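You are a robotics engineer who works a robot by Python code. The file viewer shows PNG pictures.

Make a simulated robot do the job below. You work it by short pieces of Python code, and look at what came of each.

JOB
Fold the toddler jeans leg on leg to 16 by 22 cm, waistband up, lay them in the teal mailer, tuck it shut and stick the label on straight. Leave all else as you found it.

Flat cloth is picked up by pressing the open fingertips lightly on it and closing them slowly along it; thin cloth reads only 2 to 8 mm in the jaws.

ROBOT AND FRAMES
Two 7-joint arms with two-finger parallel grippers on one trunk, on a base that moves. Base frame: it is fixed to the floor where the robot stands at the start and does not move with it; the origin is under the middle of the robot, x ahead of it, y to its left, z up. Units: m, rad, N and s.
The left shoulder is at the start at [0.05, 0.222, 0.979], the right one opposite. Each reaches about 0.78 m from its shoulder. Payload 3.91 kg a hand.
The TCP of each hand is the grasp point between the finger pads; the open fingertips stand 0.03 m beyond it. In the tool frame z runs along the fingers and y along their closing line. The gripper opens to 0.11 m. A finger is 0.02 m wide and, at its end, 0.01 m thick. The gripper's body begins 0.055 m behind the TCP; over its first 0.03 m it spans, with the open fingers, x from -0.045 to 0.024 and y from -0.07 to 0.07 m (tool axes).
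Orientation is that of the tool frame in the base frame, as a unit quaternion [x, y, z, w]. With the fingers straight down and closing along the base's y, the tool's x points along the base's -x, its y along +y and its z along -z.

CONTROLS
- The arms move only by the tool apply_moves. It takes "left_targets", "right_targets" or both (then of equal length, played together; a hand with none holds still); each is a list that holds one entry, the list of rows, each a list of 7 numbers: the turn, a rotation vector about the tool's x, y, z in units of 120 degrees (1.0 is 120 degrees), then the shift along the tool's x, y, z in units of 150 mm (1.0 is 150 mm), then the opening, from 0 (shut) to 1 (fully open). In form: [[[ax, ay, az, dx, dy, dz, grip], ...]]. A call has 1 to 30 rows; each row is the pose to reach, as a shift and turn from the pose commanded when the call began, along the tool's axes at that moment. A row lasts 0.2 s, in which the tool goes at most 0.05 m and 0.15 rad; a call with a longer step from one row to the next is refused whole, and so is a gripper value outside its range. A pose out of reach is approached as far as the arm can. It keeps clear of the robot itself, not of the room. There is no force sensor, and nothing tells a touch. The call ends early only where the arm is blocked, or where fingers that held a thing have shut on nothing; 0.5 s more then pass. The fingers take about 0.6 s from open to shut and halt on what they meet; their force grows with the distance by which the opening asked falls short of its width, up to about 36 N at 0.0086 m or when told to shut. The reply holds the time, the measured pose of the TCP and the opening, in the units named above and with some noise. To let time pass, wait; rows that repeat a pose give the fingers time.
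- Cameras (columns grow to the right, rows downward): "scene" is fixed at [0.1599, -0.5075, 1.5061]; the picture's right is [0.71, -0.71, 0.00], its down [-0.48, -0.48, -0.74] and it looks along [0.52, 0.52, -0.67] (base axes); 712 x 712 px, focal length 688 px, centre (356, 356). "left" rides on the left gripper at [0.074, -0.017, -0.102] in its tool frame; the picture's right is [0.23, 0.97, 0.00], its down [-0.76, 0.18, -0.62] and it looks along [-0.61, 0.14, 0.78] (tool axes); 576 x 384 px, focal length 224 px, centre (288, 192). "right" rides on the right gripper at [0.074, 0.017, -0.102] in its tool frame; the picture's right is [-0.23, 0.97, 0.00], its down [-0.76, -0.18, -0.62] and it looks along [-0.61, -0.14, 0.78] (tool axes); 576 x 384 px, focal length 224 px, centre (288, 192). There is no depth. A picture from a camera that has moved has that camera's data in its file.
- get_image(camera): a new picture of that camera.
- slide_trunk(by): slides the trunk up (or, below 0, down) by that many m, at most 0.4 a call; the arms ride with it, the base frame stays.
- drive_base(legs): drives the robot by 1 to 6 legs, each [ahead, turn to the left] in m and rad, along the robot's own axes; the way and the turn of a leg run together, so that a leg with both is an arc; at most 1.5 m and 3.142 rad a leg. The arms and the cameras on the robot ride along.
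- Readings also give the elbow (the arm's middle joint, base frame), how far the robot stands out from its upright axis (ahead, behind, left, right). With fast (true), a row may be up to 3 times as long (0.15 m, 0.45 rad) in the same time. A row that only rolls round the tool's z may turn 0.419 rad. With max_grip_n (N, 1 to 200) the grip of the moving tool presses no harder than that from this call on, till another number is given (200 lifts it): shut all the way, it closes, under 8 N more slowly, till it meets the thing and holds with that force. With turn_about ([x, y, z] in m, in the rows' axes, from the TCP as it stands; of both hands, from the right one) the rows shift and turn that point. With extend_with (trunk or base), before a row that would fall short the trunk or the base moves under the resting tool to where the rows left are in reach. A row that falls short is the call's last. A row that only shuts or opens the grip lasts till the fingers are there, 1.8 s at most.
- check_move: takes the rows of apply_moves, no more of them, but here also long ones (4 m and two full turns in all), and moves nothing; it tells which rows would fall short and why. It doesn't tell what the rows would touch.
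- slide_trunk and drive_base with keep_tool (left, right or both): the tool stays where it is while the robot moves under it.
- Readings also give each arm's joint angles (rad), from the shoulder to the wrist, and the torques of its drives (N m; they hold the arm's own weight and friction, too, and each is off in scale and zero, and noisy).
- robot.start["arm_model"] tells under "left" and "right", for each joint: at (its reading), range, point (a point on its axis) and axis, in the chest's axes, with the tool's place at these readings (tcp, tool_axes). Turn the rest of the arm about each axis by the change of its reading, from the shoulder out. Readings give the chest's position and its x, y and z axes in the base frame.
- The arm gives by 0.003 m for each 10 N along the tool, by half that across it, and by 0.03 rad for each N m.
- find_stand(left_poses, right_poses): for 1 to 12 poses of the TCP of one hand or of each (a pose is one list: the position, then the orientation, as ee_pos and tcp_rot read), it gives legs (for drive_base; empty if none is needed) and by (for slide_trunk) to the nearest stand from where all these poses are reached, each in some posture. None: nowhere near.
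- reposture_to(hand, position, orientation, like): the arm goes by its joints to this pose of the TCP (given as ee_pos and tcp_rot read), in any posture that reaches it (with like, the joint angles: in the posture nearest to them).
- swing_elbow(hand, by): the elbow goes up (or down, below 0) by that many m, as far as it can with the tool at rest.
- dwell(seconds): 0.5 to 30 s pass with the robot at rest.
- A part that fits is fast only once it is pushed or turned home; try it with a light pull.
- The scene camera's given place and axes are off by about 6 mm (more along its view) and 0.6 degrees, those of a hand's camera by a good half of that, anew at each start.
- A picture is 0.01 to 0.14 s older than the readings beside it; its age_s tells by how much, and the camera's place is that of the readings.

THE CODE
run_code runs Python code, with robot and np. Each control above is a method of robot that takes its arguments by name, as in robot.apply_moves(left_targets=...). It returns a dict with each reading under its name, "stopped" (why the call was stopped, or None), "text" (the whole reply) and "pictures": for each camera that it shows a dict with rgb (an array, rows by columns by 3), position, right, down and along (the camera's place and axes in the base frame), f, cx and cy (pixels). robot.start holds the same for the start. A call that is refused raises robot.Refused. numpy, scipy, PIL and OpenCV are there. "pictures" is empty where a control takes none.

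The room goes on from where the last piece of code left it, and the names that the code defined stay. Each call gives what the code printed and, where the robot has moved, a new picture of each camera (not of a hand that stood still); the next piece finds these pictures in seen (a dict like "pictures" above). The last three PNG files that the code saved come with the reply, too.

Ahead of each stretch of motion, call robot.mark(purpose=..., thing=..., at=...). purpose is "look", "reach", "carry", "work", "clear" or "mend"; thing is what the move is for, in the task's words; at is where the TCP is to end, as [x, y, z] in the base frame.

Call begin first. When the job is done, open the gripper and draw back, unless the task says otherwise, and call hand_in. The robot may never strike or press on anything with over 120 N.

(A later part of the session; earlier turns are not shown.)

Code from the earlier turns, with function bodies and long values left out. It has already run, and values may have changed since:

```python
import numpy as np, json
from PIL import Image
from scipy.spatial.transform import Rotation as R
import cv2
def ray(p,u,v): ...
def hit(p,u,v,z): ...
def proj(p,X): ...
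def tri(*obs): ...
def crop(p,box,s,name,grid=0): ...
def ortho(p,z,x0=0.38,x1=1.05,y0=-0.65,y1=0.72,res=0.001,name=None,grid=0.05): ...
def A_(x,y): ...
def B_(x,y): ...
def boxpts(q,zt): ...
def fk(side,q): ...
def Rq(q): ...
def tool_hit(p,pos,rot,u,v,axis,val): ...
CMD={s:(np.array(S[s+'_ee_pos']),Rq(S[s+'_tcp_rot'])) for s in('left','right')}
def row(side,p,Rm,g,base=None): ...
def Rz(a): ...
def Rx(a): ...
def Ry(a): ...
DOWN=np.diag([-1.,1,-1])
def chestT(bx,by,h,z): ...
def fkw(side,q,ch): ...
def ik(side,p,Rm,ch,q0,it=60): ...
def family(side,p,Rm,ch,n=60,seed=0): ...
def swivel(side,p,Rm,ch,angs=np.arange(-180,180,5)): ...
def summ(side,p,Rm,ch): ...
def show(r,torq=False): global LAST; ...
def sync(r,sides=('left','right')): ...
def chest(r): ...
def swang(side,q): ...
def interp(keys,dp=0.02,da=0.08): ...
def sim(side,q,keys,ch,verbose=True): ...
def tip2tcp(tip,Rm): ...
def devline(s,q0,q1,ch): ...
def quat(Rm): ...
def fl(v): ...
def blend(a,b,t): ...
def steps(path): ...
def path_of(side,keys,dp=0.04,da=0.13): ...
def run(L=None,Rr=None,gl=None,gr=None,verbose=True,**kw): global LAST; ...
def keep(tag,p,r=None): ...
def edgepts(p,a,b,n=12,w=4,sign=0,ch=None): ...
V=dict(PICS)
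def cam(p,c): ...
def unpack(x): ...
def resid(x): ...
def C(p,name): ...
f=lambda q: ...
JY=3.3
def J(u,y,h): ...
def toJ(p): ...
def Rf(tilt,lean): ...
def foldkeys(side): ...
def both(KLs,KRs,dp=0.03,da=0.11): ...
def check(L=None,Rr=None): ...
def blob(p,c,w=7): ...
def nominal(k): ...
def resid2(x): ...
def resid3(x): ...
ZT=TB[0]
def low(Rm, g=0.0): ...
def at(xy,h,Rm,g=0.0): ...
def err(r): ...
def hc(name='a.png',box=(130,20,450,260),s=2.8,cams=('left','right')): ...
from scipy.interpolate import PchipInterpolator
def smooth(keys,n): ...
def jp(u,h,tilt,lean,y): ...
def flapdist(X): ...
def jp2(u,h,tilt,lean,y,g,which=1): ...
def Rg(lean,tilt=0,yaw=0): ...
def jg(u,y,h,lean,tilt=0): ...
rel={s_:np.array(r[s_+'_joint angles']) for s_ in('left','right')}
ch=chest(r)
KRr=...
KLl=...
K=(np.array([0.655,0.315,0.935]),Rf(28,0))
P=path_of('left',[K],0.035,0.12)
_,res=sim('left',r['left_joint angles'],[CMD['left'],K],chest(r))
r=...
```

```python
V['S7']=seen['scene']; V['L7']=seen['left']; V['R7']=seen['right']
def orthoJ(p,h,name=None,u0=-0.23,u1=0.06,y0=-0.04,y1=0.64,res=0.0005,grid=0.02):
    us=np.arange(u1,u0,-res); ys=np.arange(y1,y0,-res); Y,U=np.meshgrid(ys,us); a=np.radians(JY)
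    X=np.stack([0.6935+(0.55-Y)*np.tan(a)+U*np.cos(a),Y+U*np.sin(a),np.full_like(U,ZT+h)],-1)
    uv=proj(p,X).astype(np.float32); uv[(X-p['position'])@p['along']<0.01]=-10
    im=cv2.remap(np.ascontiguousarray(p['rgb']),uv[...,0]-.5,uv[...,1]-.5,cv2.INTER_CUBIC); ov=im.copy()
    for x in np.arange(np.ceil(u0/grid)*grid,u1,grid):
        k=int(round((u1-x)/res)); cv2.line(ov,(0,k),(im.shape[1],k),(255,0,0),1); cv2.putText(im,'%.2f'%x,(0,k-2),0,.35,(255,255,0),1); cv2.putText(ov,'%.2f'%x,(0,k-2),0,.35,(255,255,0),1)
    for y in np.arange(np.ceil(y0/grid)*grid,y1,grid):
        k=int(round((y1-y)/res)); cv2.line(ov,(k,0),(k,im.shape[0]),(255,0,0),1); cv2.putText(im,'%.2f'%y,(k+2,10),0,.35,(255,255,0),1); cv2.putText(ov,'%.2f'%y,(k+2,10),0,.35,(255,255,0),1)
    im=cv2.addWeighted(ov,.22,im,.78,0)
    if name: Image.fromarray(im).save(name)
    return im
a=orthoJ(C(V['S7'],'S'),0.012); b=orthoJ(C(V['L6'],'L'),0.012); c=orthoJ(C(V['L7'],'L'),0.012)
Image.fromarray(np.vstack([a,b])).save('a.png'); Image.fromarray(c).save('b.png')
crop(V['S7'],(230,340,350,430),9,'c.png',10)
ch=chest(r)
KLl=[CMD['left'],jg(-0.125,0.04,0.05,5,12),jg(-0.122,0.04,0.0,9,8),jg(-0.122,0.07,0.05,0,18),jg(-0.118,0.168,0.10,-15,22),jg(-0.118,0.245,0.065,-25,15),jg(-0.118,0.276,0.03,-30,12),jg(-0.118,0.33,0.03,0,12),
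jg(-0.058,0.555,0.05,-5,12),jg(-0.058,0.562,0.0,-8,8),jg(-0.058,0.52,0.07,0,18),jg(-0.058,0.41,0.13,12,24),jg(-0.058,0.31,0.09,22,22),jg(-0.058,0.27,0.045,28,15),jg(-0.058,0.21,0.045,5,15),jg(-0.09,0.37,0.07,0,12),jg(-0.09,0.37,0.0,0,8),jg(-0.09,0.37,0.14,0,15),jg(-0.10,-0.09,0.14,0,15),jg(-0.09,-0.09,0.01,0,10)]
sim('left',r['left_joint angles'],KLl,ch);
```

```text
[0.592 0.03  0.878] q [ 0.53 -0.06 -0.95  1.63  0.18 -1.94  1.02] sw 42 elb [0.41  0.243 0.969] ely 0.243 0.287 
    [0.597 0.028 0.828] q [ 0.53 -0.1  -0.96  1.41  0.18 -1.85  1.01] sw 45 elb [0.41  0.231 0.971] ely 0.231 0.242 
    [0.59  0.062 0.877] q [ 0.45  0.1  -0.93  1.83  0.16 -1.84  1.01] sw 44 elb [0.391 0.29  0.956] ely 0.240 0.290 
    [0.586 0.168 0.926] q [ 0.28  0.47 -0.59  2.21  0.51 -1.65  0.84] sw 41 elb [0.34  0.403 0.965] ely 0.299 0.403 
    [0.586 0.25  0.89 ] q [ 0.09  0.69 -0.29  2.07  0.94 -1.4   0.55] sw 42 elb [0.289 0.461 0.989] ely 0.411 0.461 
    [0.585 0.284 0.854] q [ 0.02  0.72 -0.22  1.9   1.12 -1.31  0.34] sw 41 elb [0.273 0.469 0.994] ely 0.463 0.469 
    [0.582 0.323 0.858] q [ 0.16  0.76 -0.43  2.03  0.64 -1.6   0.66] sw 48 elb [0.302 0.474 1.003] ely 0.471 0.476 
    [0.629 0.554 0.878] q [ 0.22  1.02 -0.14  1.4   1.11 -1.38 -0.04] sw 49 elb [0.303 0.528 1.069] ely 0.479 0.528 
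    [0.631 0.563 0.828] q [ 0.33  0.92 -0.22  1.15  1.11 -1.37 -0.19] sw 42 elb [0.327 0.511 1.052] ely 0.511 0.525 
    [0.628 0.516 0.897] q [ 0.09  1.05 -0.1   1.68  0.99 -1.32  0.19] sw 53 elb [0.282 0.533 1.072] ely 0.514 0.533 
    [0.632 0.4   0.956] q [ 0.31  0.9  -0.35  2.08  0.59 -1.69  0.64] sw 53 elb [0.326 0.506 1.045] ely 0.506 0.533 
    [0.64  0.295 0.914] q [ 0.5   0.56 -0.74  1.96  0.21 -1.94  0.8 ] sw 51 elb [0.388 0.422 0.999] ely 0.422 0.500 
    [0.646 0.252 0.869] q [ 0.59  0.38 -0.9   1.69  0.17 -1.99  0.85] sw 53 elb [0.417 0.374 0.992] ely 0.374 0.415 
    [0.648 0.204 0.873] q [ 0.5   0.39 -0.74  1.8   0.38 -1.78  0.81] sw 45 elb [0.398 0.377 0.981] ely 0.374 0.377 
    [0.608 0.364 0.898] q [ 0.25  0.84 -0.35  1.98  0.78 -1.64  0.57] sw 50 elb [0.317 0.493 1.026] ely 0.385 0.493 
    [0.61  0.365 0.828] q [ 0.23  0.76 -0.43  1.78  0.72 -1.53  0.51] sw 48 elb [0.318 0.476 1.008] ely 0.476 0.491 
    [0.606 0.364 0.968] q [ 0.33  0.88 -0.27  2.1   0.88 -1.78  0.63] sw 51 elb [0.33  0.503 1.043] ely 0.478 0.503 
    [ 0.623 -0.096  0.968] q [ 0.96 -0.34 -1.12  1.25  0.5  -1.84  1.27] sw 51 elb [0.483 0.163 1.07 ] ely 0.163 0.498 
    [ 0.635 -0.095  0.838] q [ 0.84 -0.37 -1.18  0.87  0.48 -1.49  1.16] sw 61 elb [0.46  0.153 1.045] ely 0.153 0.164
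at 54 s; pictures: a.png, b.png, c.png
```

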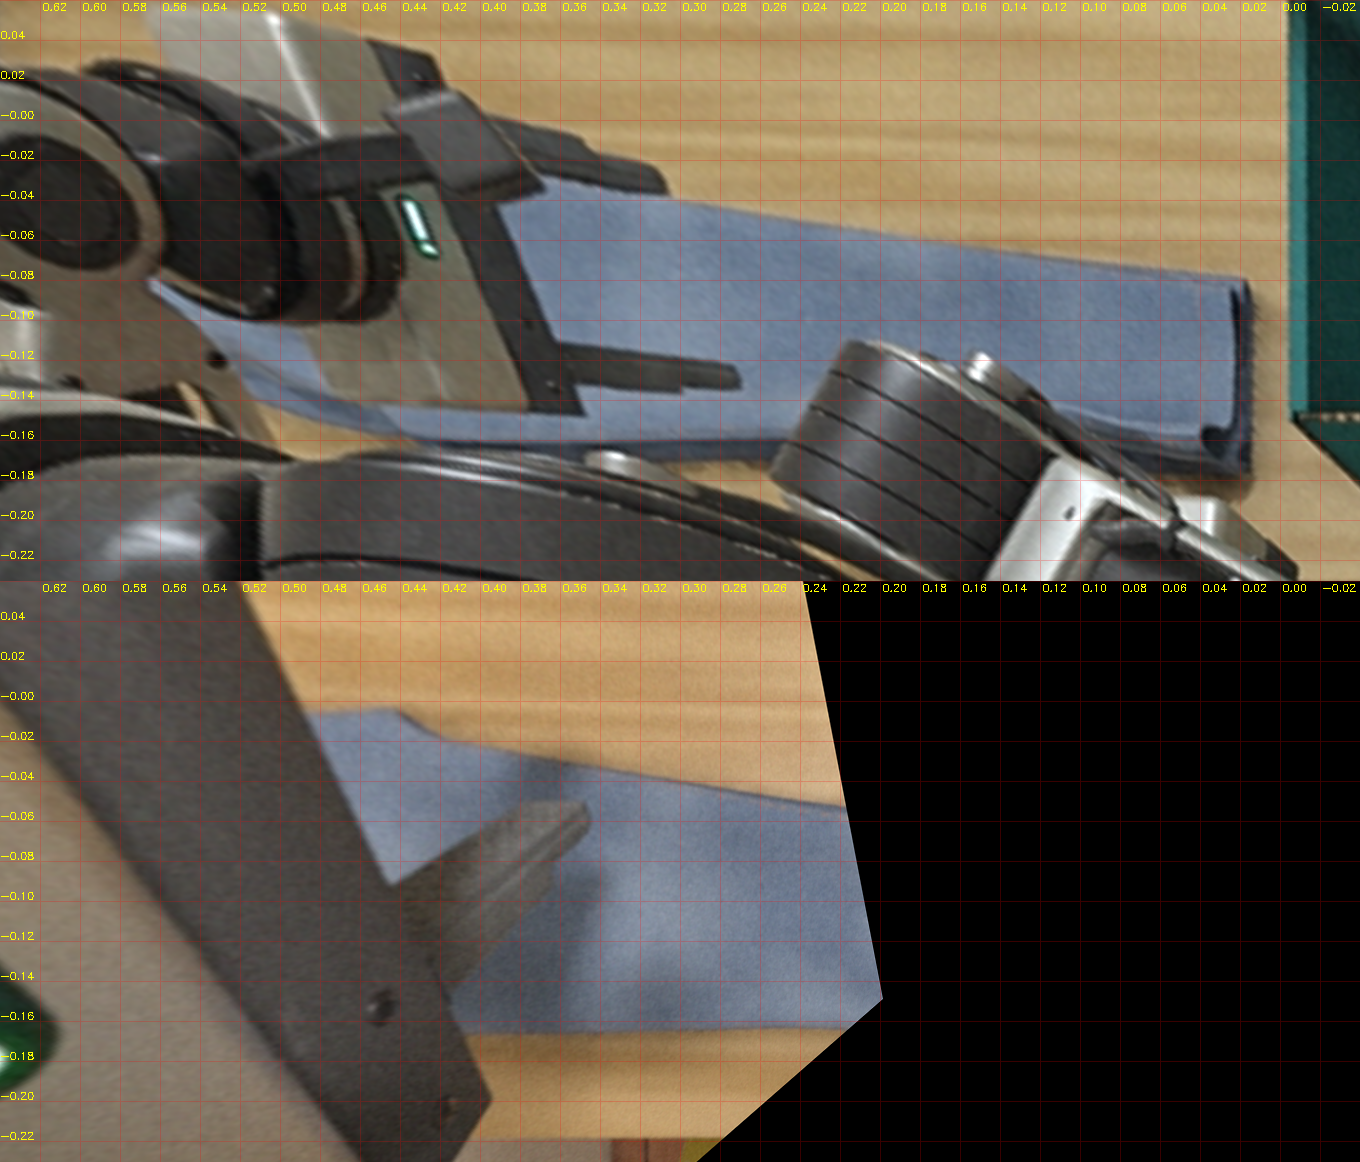

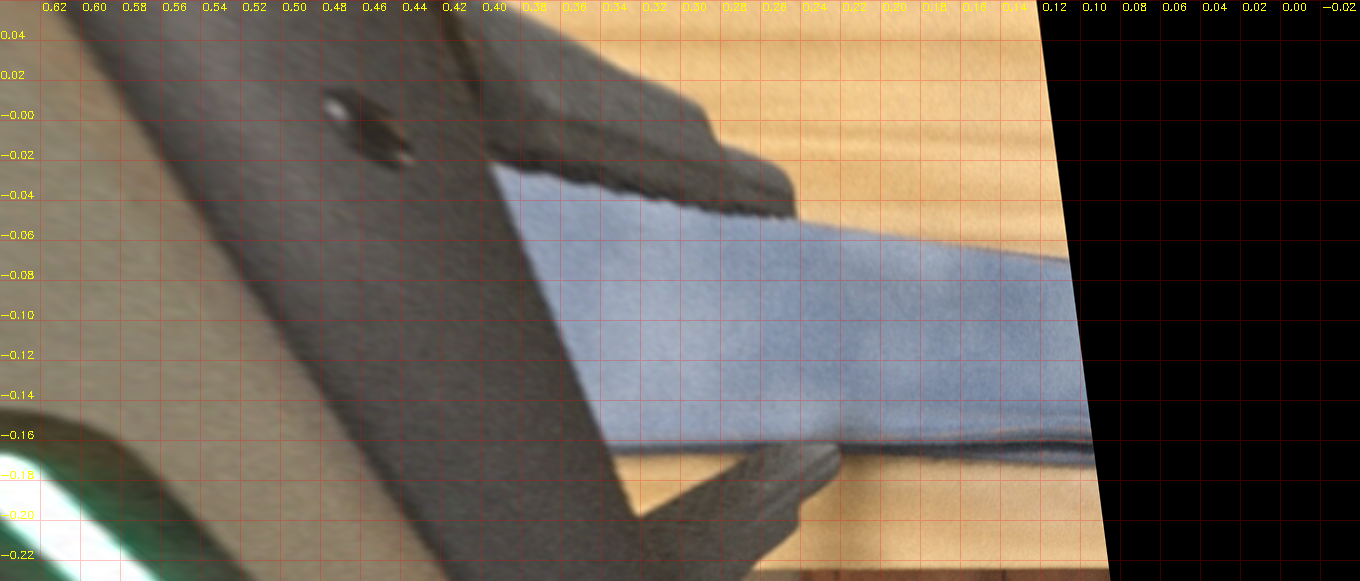

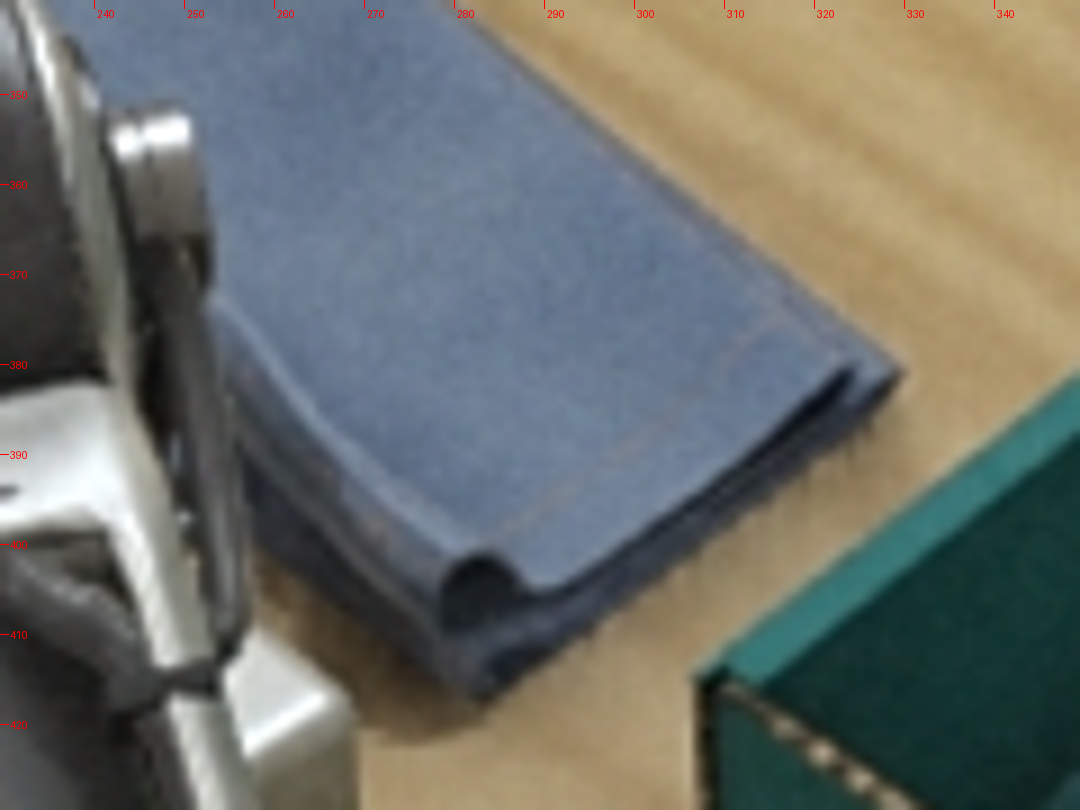

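```python
def jf(u,y,h,lean,tilt,g,which):
    """pose that puts the inner-face tip of the +y (which=1) or -y (-1) finger at J(u,y,h)"""
    Rm=Rg(lean,tilt); return (tip2tcp(J(u,y,h)-Rm[:,1]*which*g/2,Rm),Rm)
def spath(side,keys,dp=0.03,da=0.11):
    """smooth path through poses"""
    K=[CMD[side]]+list(keys); R0=K[0][1]
    P=np.array([np.r_[p,R.from_matrix(R0.T@Rm).as_rotvec()] for p,Rm in K])
    t=np.r_[0,np.cumsum([max(np.linalg.norm(b[0]-a[0])/dp,R.from_matrix(a[1].T@b[1]).magnitude()/da,0.7) for a,b in zip(K,K[1:])])]
    n=int(np.ceil(t[-1]))
    while True:
        Q=PchipInterpolator(t,P)(np.linspace(0,t[-1],n+1)[1:]); out=[(q[:3],R0@R.from_rotvec(q[3:]).as_matrix()) for q in Q]
        a,b=steps([K[0]]+out)
        if a<0.047 and b<0.143: return out
        n+=1
g=0.052
P=spath('left',[jf(-0.13,0.075,0.06,5,14,g,1),jf(-0.123,0.066,0.028,7,8,g,1)])+[jf(-0.123,0.066,h,7,8,g,1) for h in(0.018,0.011,0.0057)]
robot.mark(purpose='reach',thing='toddler jeans (hems)',at=fl(P[-1][0]))
if check(L=P):
    r=run(L=P,gl=g/0.11); err(r)
```

```text
check: every row is in reach
t 59.6 stopped None base [0.2057, 0.0556, 0.01] chest [0.203, 0.0531, 1.2201] out [0.43, 0.29, 0.29, 0.45]
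  left [0.5965, 0.0288, 0.8347] [-0.031, 0.995, 0.06, 0.07] gap 0.052 elb [0.406, 0.236, 0.968] q [0.51, -0.084, -0.939, 1.457, 0.182, -1.843, 0.99] 
  right [0.3877, -0.0792, 0.8756] [0.708, -0.706, -0.02, 0.017] gap 0.0578 elb [0.279, -0.323, 0.966] q [0.033, 0.597, -0.864, 2.478, 0.494, -2.002, -0.407] 
  err left [-0.1 -0.5  3.9] mm [-0.005 -0.004 -0.004] [6.7, -4.15, 1.76, 1.51, -0.1, 0.47, 0.03] gap 0.052
  err right [-0.3  0.2  0.3] mm [ 0.001 -0.001 -0.   ] [2.78, 2.18, 0.99, 4.53, -0.04, 0.11, 0.11] gap 0.0578
at 60 s; pictures: scene, left
```

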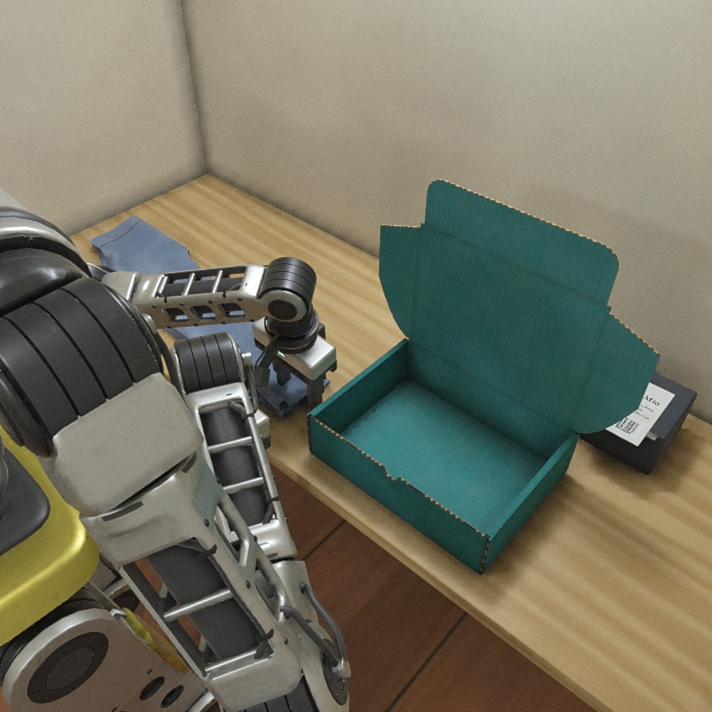

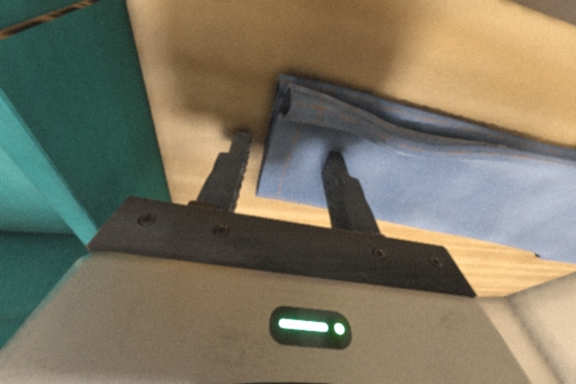

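```python
V['S8']=seen['scene']; V['L8']=seen['left']
gs=list(np.arange(0.048,0.011,-0.004))+[0.006,0.0]
P=[jf(-0.123,0.066,0.0065,7+7*min(1,(0.052-g)/0.036),8,max(g,0.014),1) for g in gs]
robot.mark(purpose='work',thing='toddler jeans (pinch the hems)',at=fl(P[-1][0]))
r=run(L=P,gl=[g/0.11 for g in gs]); err(r); hc(cams=('left',),box=(180,40,420,240),s=4)
```

```text
t 62.4 stopped None base [0.2057, 0.0556, 0.01] chest [0.2034, 0.0527, 1.2199] out [0.43, 0.29, 0.29, 0.45]
  left [0.5958, 0.0444, 0.8343] [-0.037, 0.99, 0.123, 0.065] gap 0.0036 elb [0.412, 0.232, 0.972] q [0.538, -0.096, -0.969, 1.412, 0.141, -1.929, 0.998] 
  right [0.388, -0.0795, 0.8753] [0.708, -0.706, -0.02, 0.018] gap 0.0578 elb [0.279, -0.323, 0.966] q [0.033, 0.597, -0.864, 2.48, 0.494, -2.004, -0.407] 
  err left [ 0.2 -0.3  1.9] mm [-0.001  0.001  0.   ] [7.26, -3.95, 2.22, 3.3, -0.38, 0.05, 0.11] gap 0.0036
  err right [ 0.  -0.1  0. ] mm [0. 0. 0.] [3.62, 1.85, 1.16, 4.69, 0.02, -0.04, 0.09] gap 0.0578
at 62 s; pictures: scene, left, a.png
```

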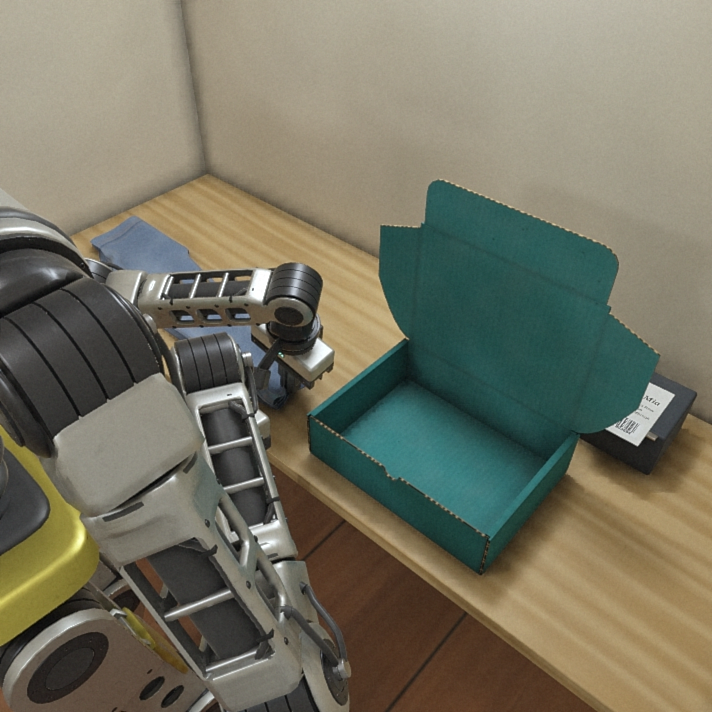

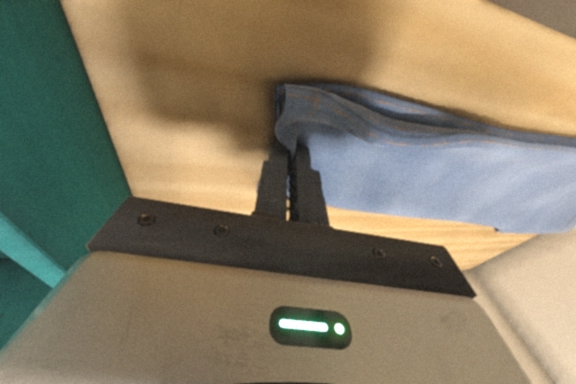

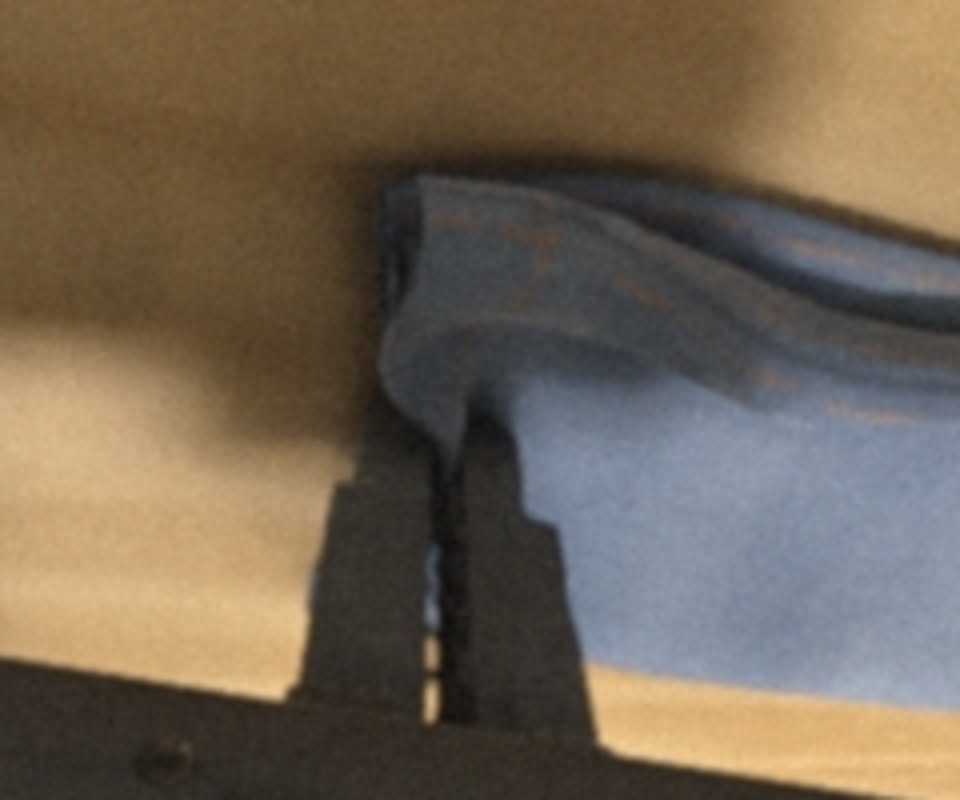

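```python
V['L9']=V['left']; V['S9']=seen['scene']
def bright(p,gam=0.55):
    q=dict(p); q['rgb']=(255*(p['rgb']/255.)**gam).astype(np.uint8); return q
def avg(cam_,n=4):
    ps=[robot.get_image(camera=cam_)['pictures'][cam_] for _ in range(n)]; q=dict(ps[-1]); q['rgb']=np.mean([p['rgb'] for p in ps],0).round().astype(np.uint8); return q
V['L9']=avg('left',6); V['S9']=avg('scene',4)
crop(bright(V['L9']),(230,60,400,235),6,'a.png',10)
crop(bright(V['S9']),(240,330,345,430),9,'b.png',10)
crop(bright(V['L8']),(230,60,400,235),6,'c.png',10)
print(toJ(hit(C(V['L8'],'L'),279,74,ZT+0.005)),toJ(hit(C(V['L9'],'L'),276,85,ZT+0.005)))
```

```text
(np.float64(-0.1735039598402125), np.float64(0.022198307949741848)) (np.float64(-0.16818413939489474), np.float64(0.039832574699206515))
at 62 s; pictures: a.png, b.png, c.png
```

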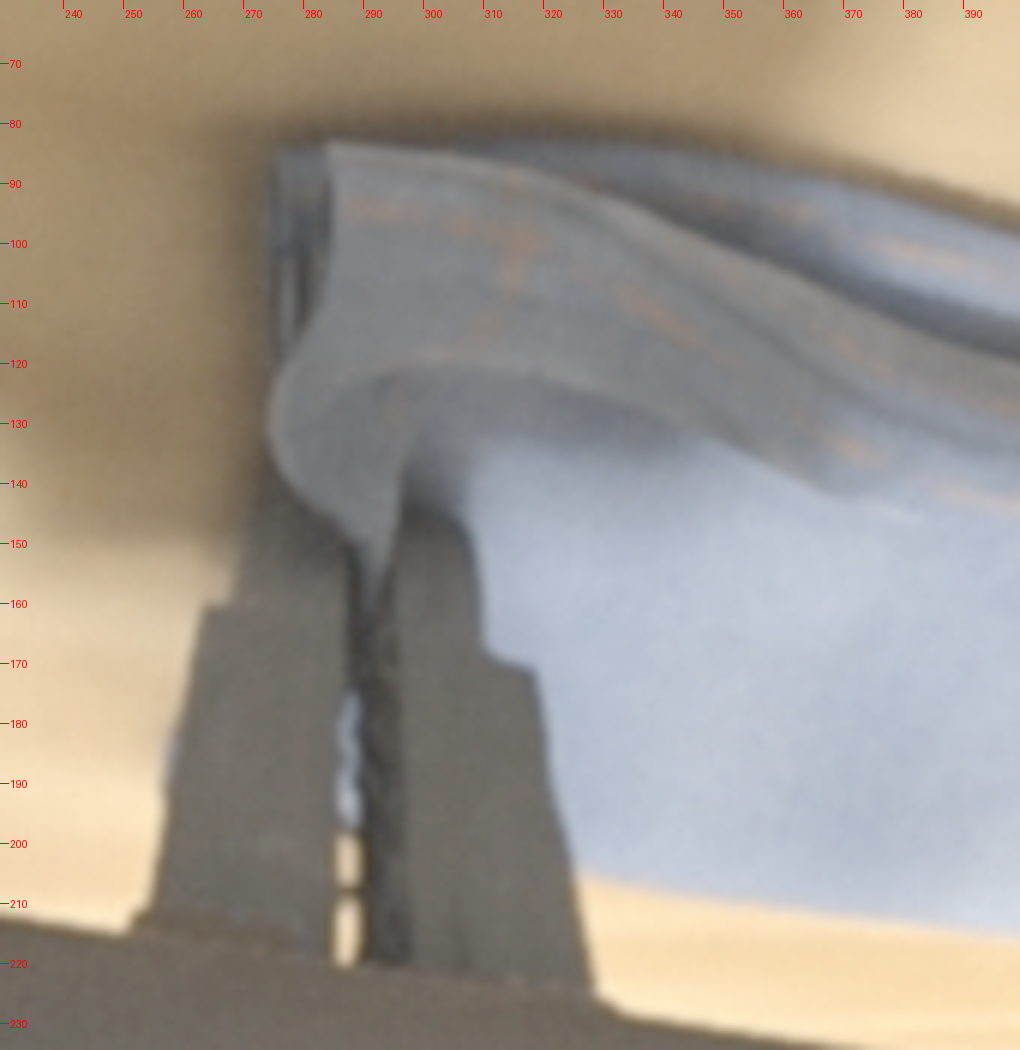

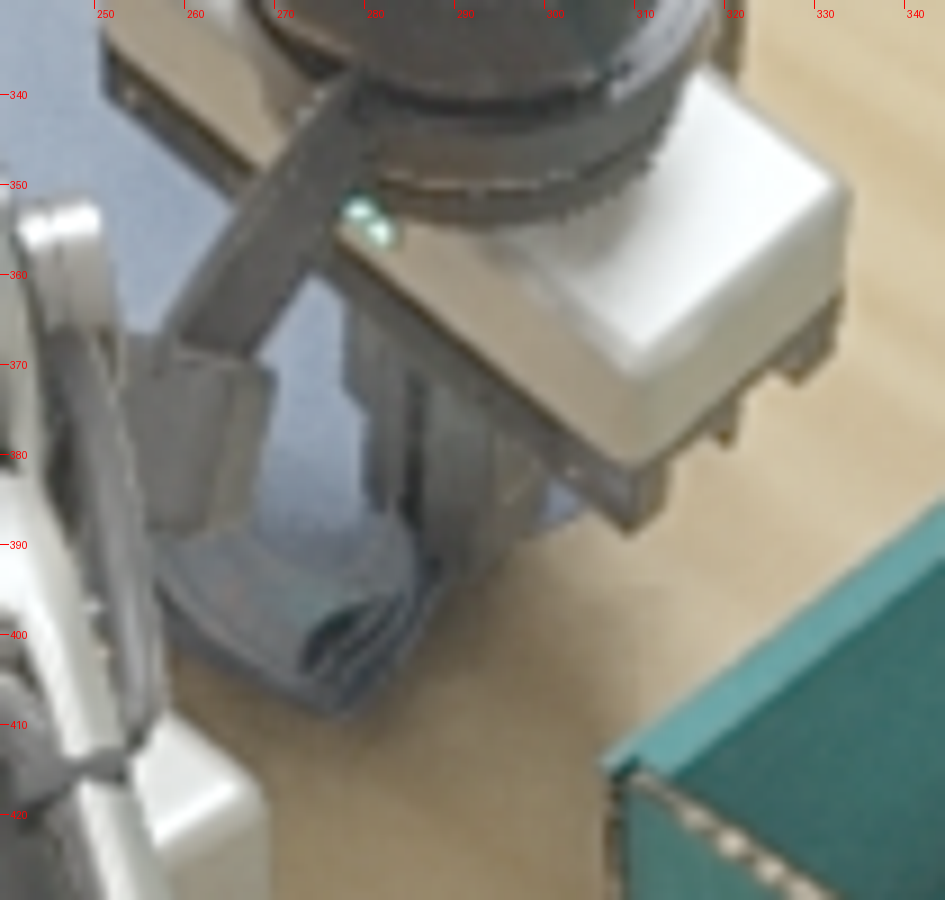

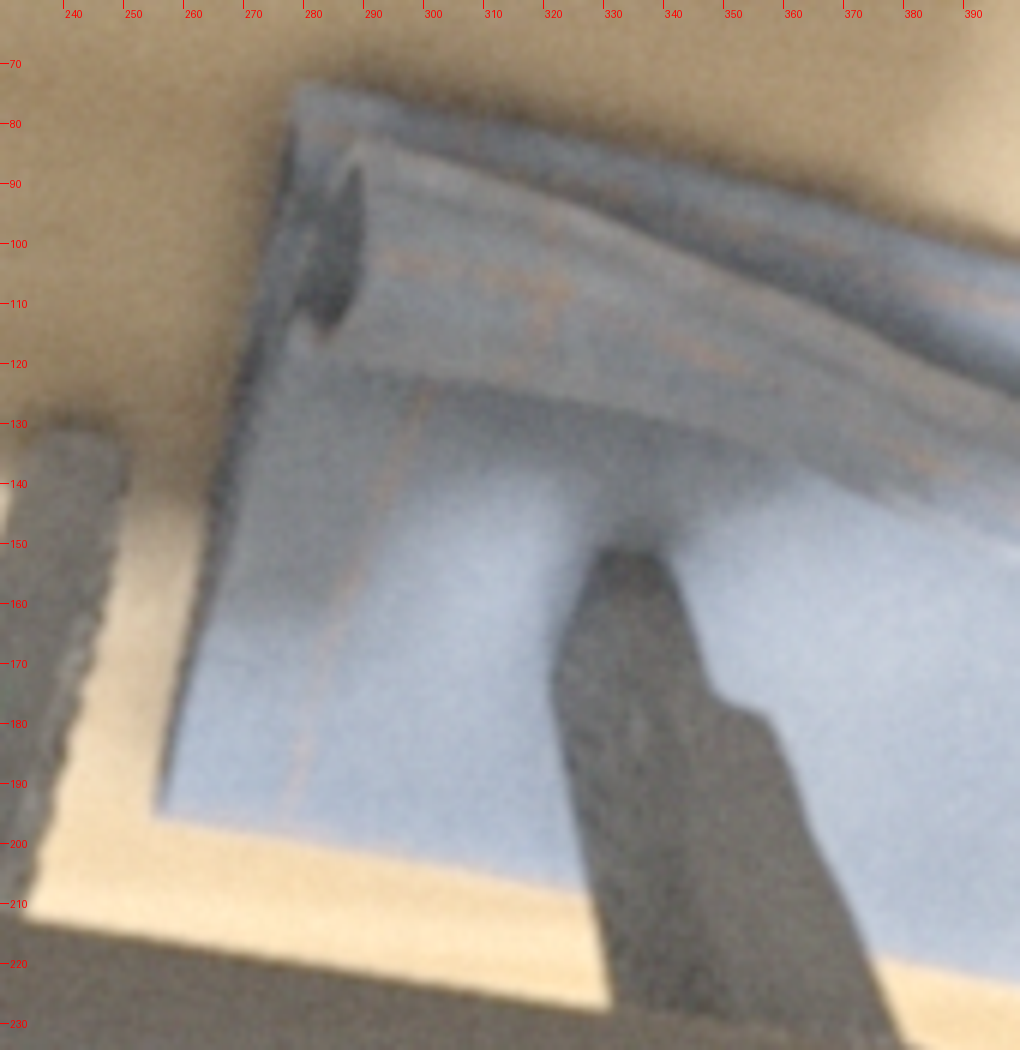

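```python
k=[(-0.123,0.066,0.008,14,8),(-0.123,0.074,0.04,6,14),(-0.121,0.11,0.08,-7,18),(-0.119,0.17,0.10,-20,18),(-0.117,0.225,0.085,-30,14),(-0.115,0.262,0.056,-36,10),(-0.115,0.279,0.03,-40,8)]
P=[jf(u,y,h,l,t,0.004,1) for u,y,h,l,t in smooth(k,20)]
print(steps([CMD['left']]+P)); _,res=sim('left',r['left_joint angles'],[CMD['left']]+P[3::4],chest(r))
robot.mark(purpose='work',thing='toddler jeans (fold the legs up)',at=fl(P[-1][0]))
if check(L=P):
    r=run(L=P); err(r)
```

```text
(np.float64(0.02230339925056125), 0.07573945727388562)
    [0.591 0.066 0.875] q [ 0.46  0.06 -0.92  1.77  0.16 -1.91  0.99] sw 43 elb [0.395 0.279 0.959] ely 0.241 0.279 
    [0.588 0.129 0.918] q [ 0.34  0.31 -0.66  2.11  0.41 -1.78  0.86] sw 37 elb [0.361 0.355 0.954] ely 0.289 0.355 
    [0.588 0.209 0.919] q [ 0.15  0.54 -0.3   2.14  0.85 -1.55  0.61] sw 35 elb [0.306 0.423 0.967] ely 0.364 0.423 
    [0.59  0.265 0.886] q [ 0.05  0.61 -0.12  1.93  1.15 -1.46  0.34] sw 33 elb [0.282 0.445 0.976] ely 0.427 0.445 
    [0.59  0.29  0.853] q [ 0.03  0.61 -0.08  1.75  1.27 -1.43  0.16] sw 30 elb [0.277 0.444 0.976] ely 0.444 0.445 
check: every row is in reach
t 66.8 stopped None base [0.2057, 0.0556, 0.01] chest [0.2038, 0.0528, 1.2195] out [0.43, 0.29, 0.46, 0.45]
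  left [0.59, 0.2896, 0.8528] [-0.002, 0.938, -0.338, 0.075] gap 0.0037 elb [0.278, 0.448, 0.978] q [0.033, 0.623, -0.094, 1.752, 1.281, -1.419, 0.168] 
  right [0.3882, -0.0795, 0.8753] [0.708, -0.706, -0.02, 0.018] gap 0.0578 elb [0.279, -0.323, 0.965] q [0.033, 0.597, -0.864, 2.48, 0.496, -2.005, -0.407] 
  err left [ 0.1 -0.3  0.1] mm [ 0.003 -0.    -0.002] [5.57, 5.97, 3.71, 4.19, 0.44, 0.27, 0.06] gap 0.0037
  err right [ 0.2 -0.1  0. ] mm [0. 0. 0.] [3.32, 2.0, 1.08, 4.55, 0.03, 0.02, 0.04] gap 0.0578
at 67 s; pictures: scene, left
```

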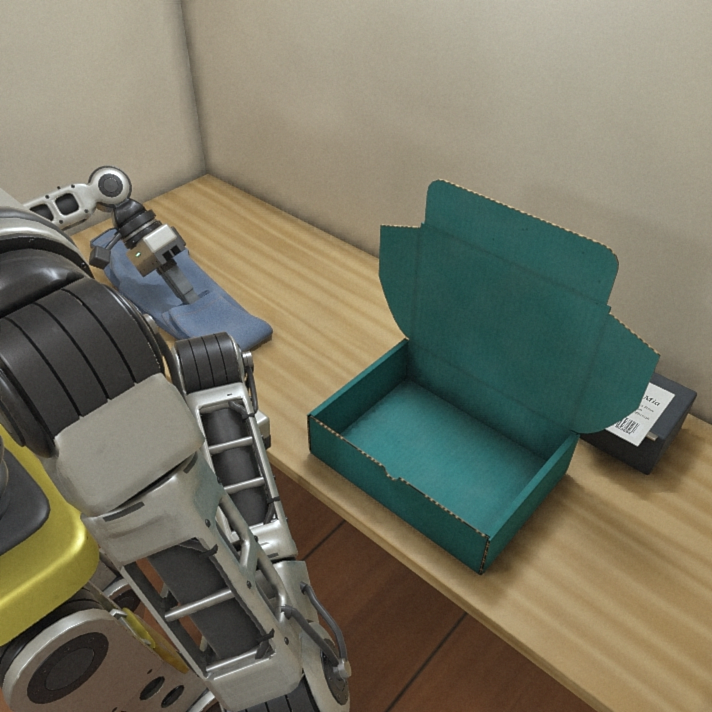

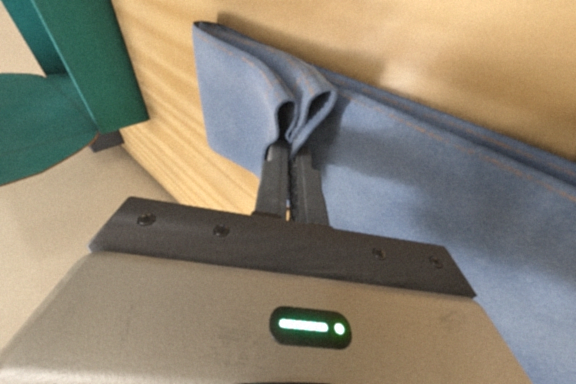

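```python
V['L10']=avg('left',3); V['S10']=avg('scene',3)
crop(V['L10'],(170,0,420,230),5,'a.png',10)
crop(V['S10'],(90,220,300,370),6,'b.png',10)
a=orthoJ(C(V['S10'],'S'),0.015); b=orthoJ(C(V['L10'],'L'),0.015)
Image.fromarray(np.vstack([a,b])).save('c.png')
```

```text
at 67 s; pictures: a.png, b.png, c.png
```

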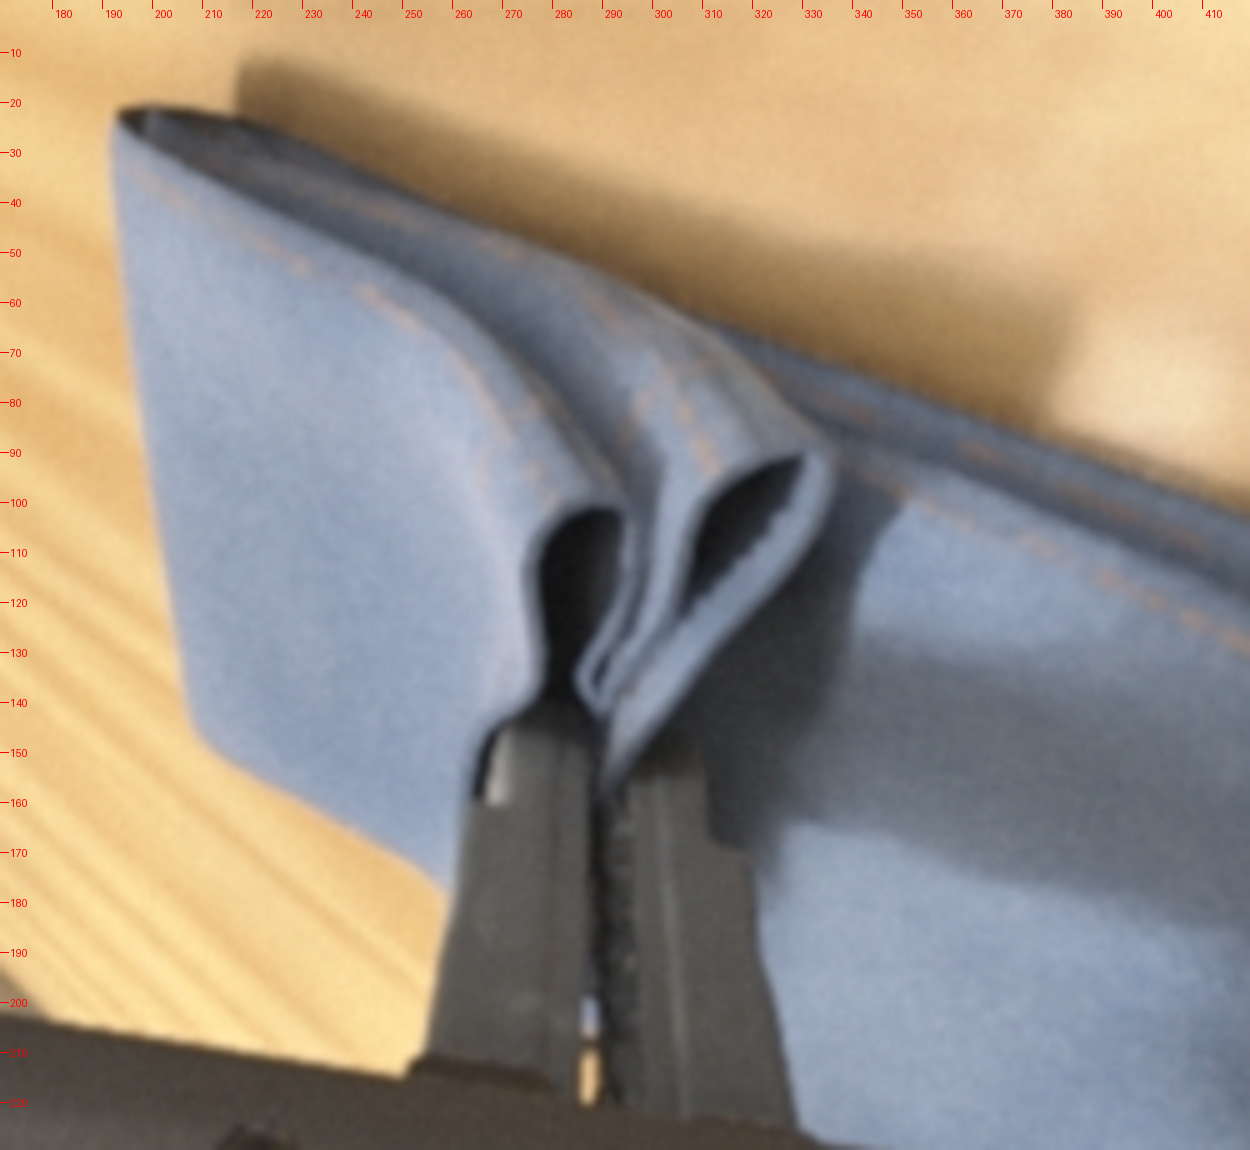

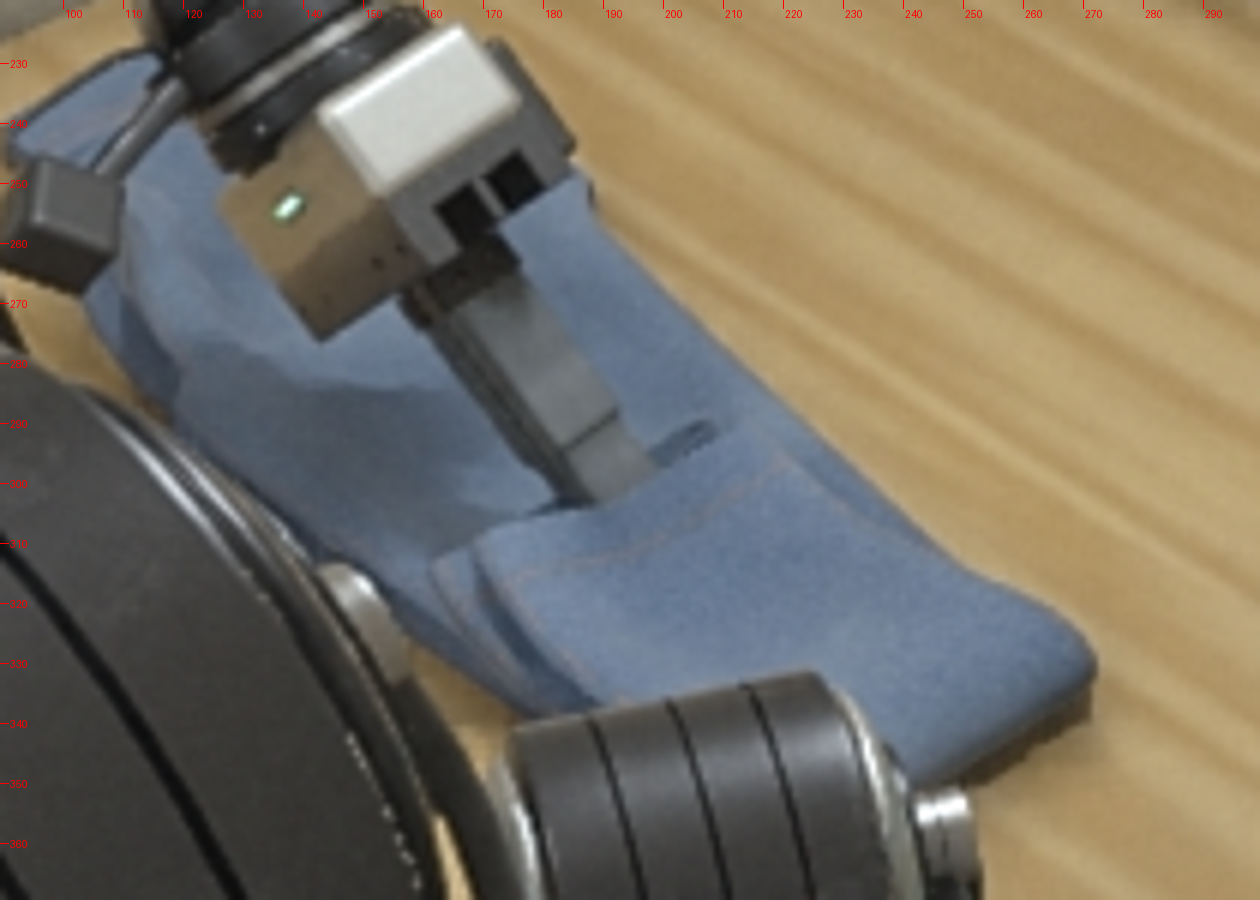

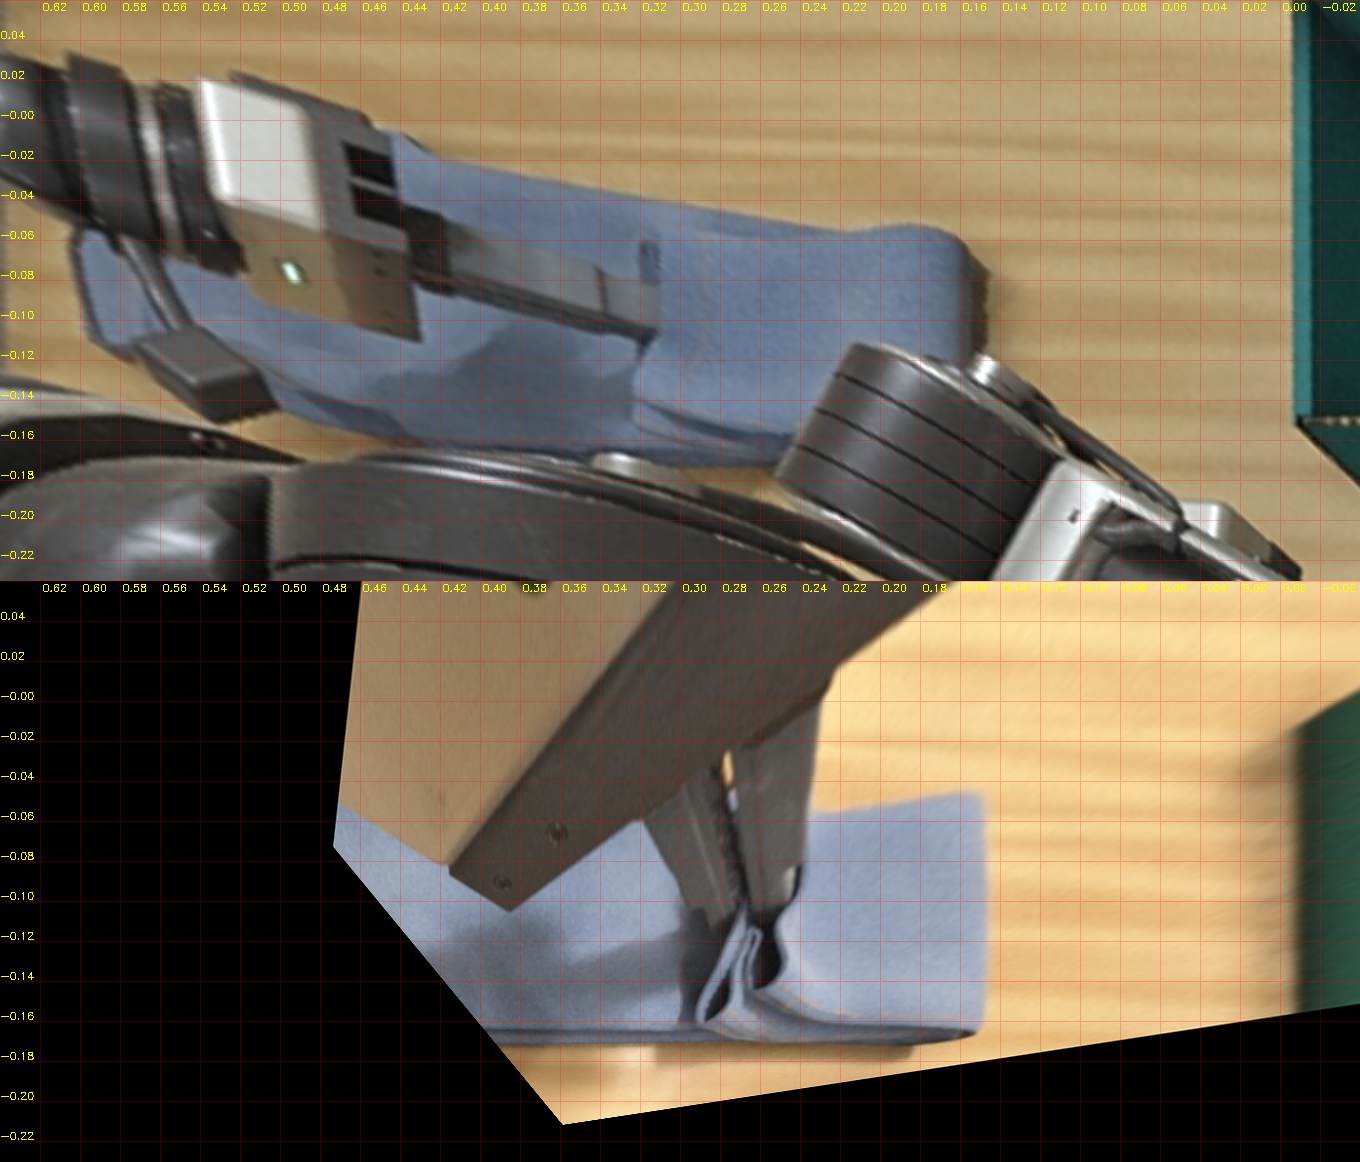

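```python
P=[jf(-0.115,y,h,l,8,0.004,1) for y,h,l in((0.288,0.029,-42),(0.297,0.028,-44),(0.303,0.027,-45))]
pe,Re=P[-1]
P2=[(pe,Re),(pe-Re[:,2]*0.004,Re),(pe-Re[:,2]*0.016,Re),(pe-Re[:,2]*0.034,Re)]
G=[0,0,0,0.016/0.11,0.026/0.11,0.026/0.11,0.026/0.11]
robot.mark(purpose='work',thing='toddler jeans (fold the legs up)',at=fl(pe))
if check(L=P+P2):
    r=run(L=P,verbose=False)
    robot.mark(purpose='clear',thing='toddler jeans (hems)',at=fl(jg(-0.085,0.44,0.085,-18,14)[0]))
    old=CMD['left']; CMD['left']=P2[-1]; P3=spath('left',[jg(-0.105,0.375,0.075,-33,10),jg(-0.085,0.44,0.085,-18,14)]); CMD['left']=old
    r=run(L=P2+P3,gl=G[3:]+list(np.linspace(0.03,0.06,len(P3))/0.11)); err(r)
```

```text
check: every row is in reach
t 70.4 stopped None base [0.2057, 0.0556, 0.01] chest [0.2038, 0.0527, 1.2195] out [0.44, 0.29, 0.53, 0.45]
  left [0.6079, 0.4435, 0.9116] [-0.008, 0.981, -0.151, 0.124] gap 0.0595 elb [0.277, 0.514, 1.042] q [0.044, 0.925, 0.054, 1.756, 1.215, -1.482, 0.14] 
  right [0.3882, -0.0796, 0.8753] [0.708, -0.706, -0.02, 0.018] gap 0.0578 elb [0.279, -0.323, 0.965] q [0.033, 0.597, -0.864, 2.48, 0.496, -2.005, -0.407] 
  err left [ 0.3 -0.5  0.2] mm [ 0.002  0.001 -0.002] [6.29, 10.2, 4.82, 3.03, 0.1, 0.22, 0.13] gap 0.0595
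  err right [ 0.2 -0.2  0. ] mm [0. 0. 0.] [3.55, 1.78, 1.23, 4.73, 0.05, 0.0, 0.1] gap 0.0578
at 70 s; pictures: scene, left
```

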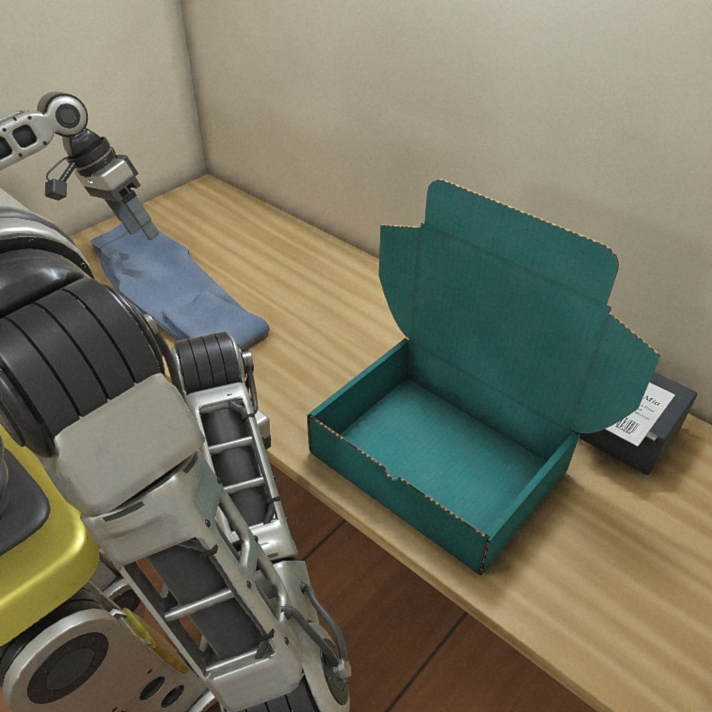

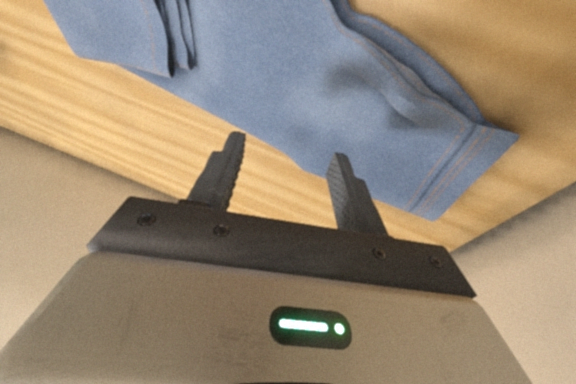

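```python
V['L11']=avg('left',3); V['S11']=avg('scene',3)
crop(V['S11'],(80,210,300,370),6,'b.png',10)
a=orthoJ(C(V['S11'],'S'),0.015); b=orthoJ(C(V['L11'],'L'),0.015)
Image.fromarray(np.vstack([a,b])).save('c.png')
crop(V['L11'],(340,60,540,240),6,'a.png',10)
pl=C(V['L11'],'L'); ps=C(V['S11'],'S')
for nm,o in dict(wout=((pl,517,135),(ps,91,241))).items():
    X,e=tri(*o); print(nm,X,toJ(X),e)
```

```text
wout [0.5747 0.5709 0.8251] (np.float64(-0.11739456064561472), np.float64(0.577637866022378)) [0.0010430639278475613, 0.001043063927847673]
at 70 s; pictures: b.png, c.png, a.png
```

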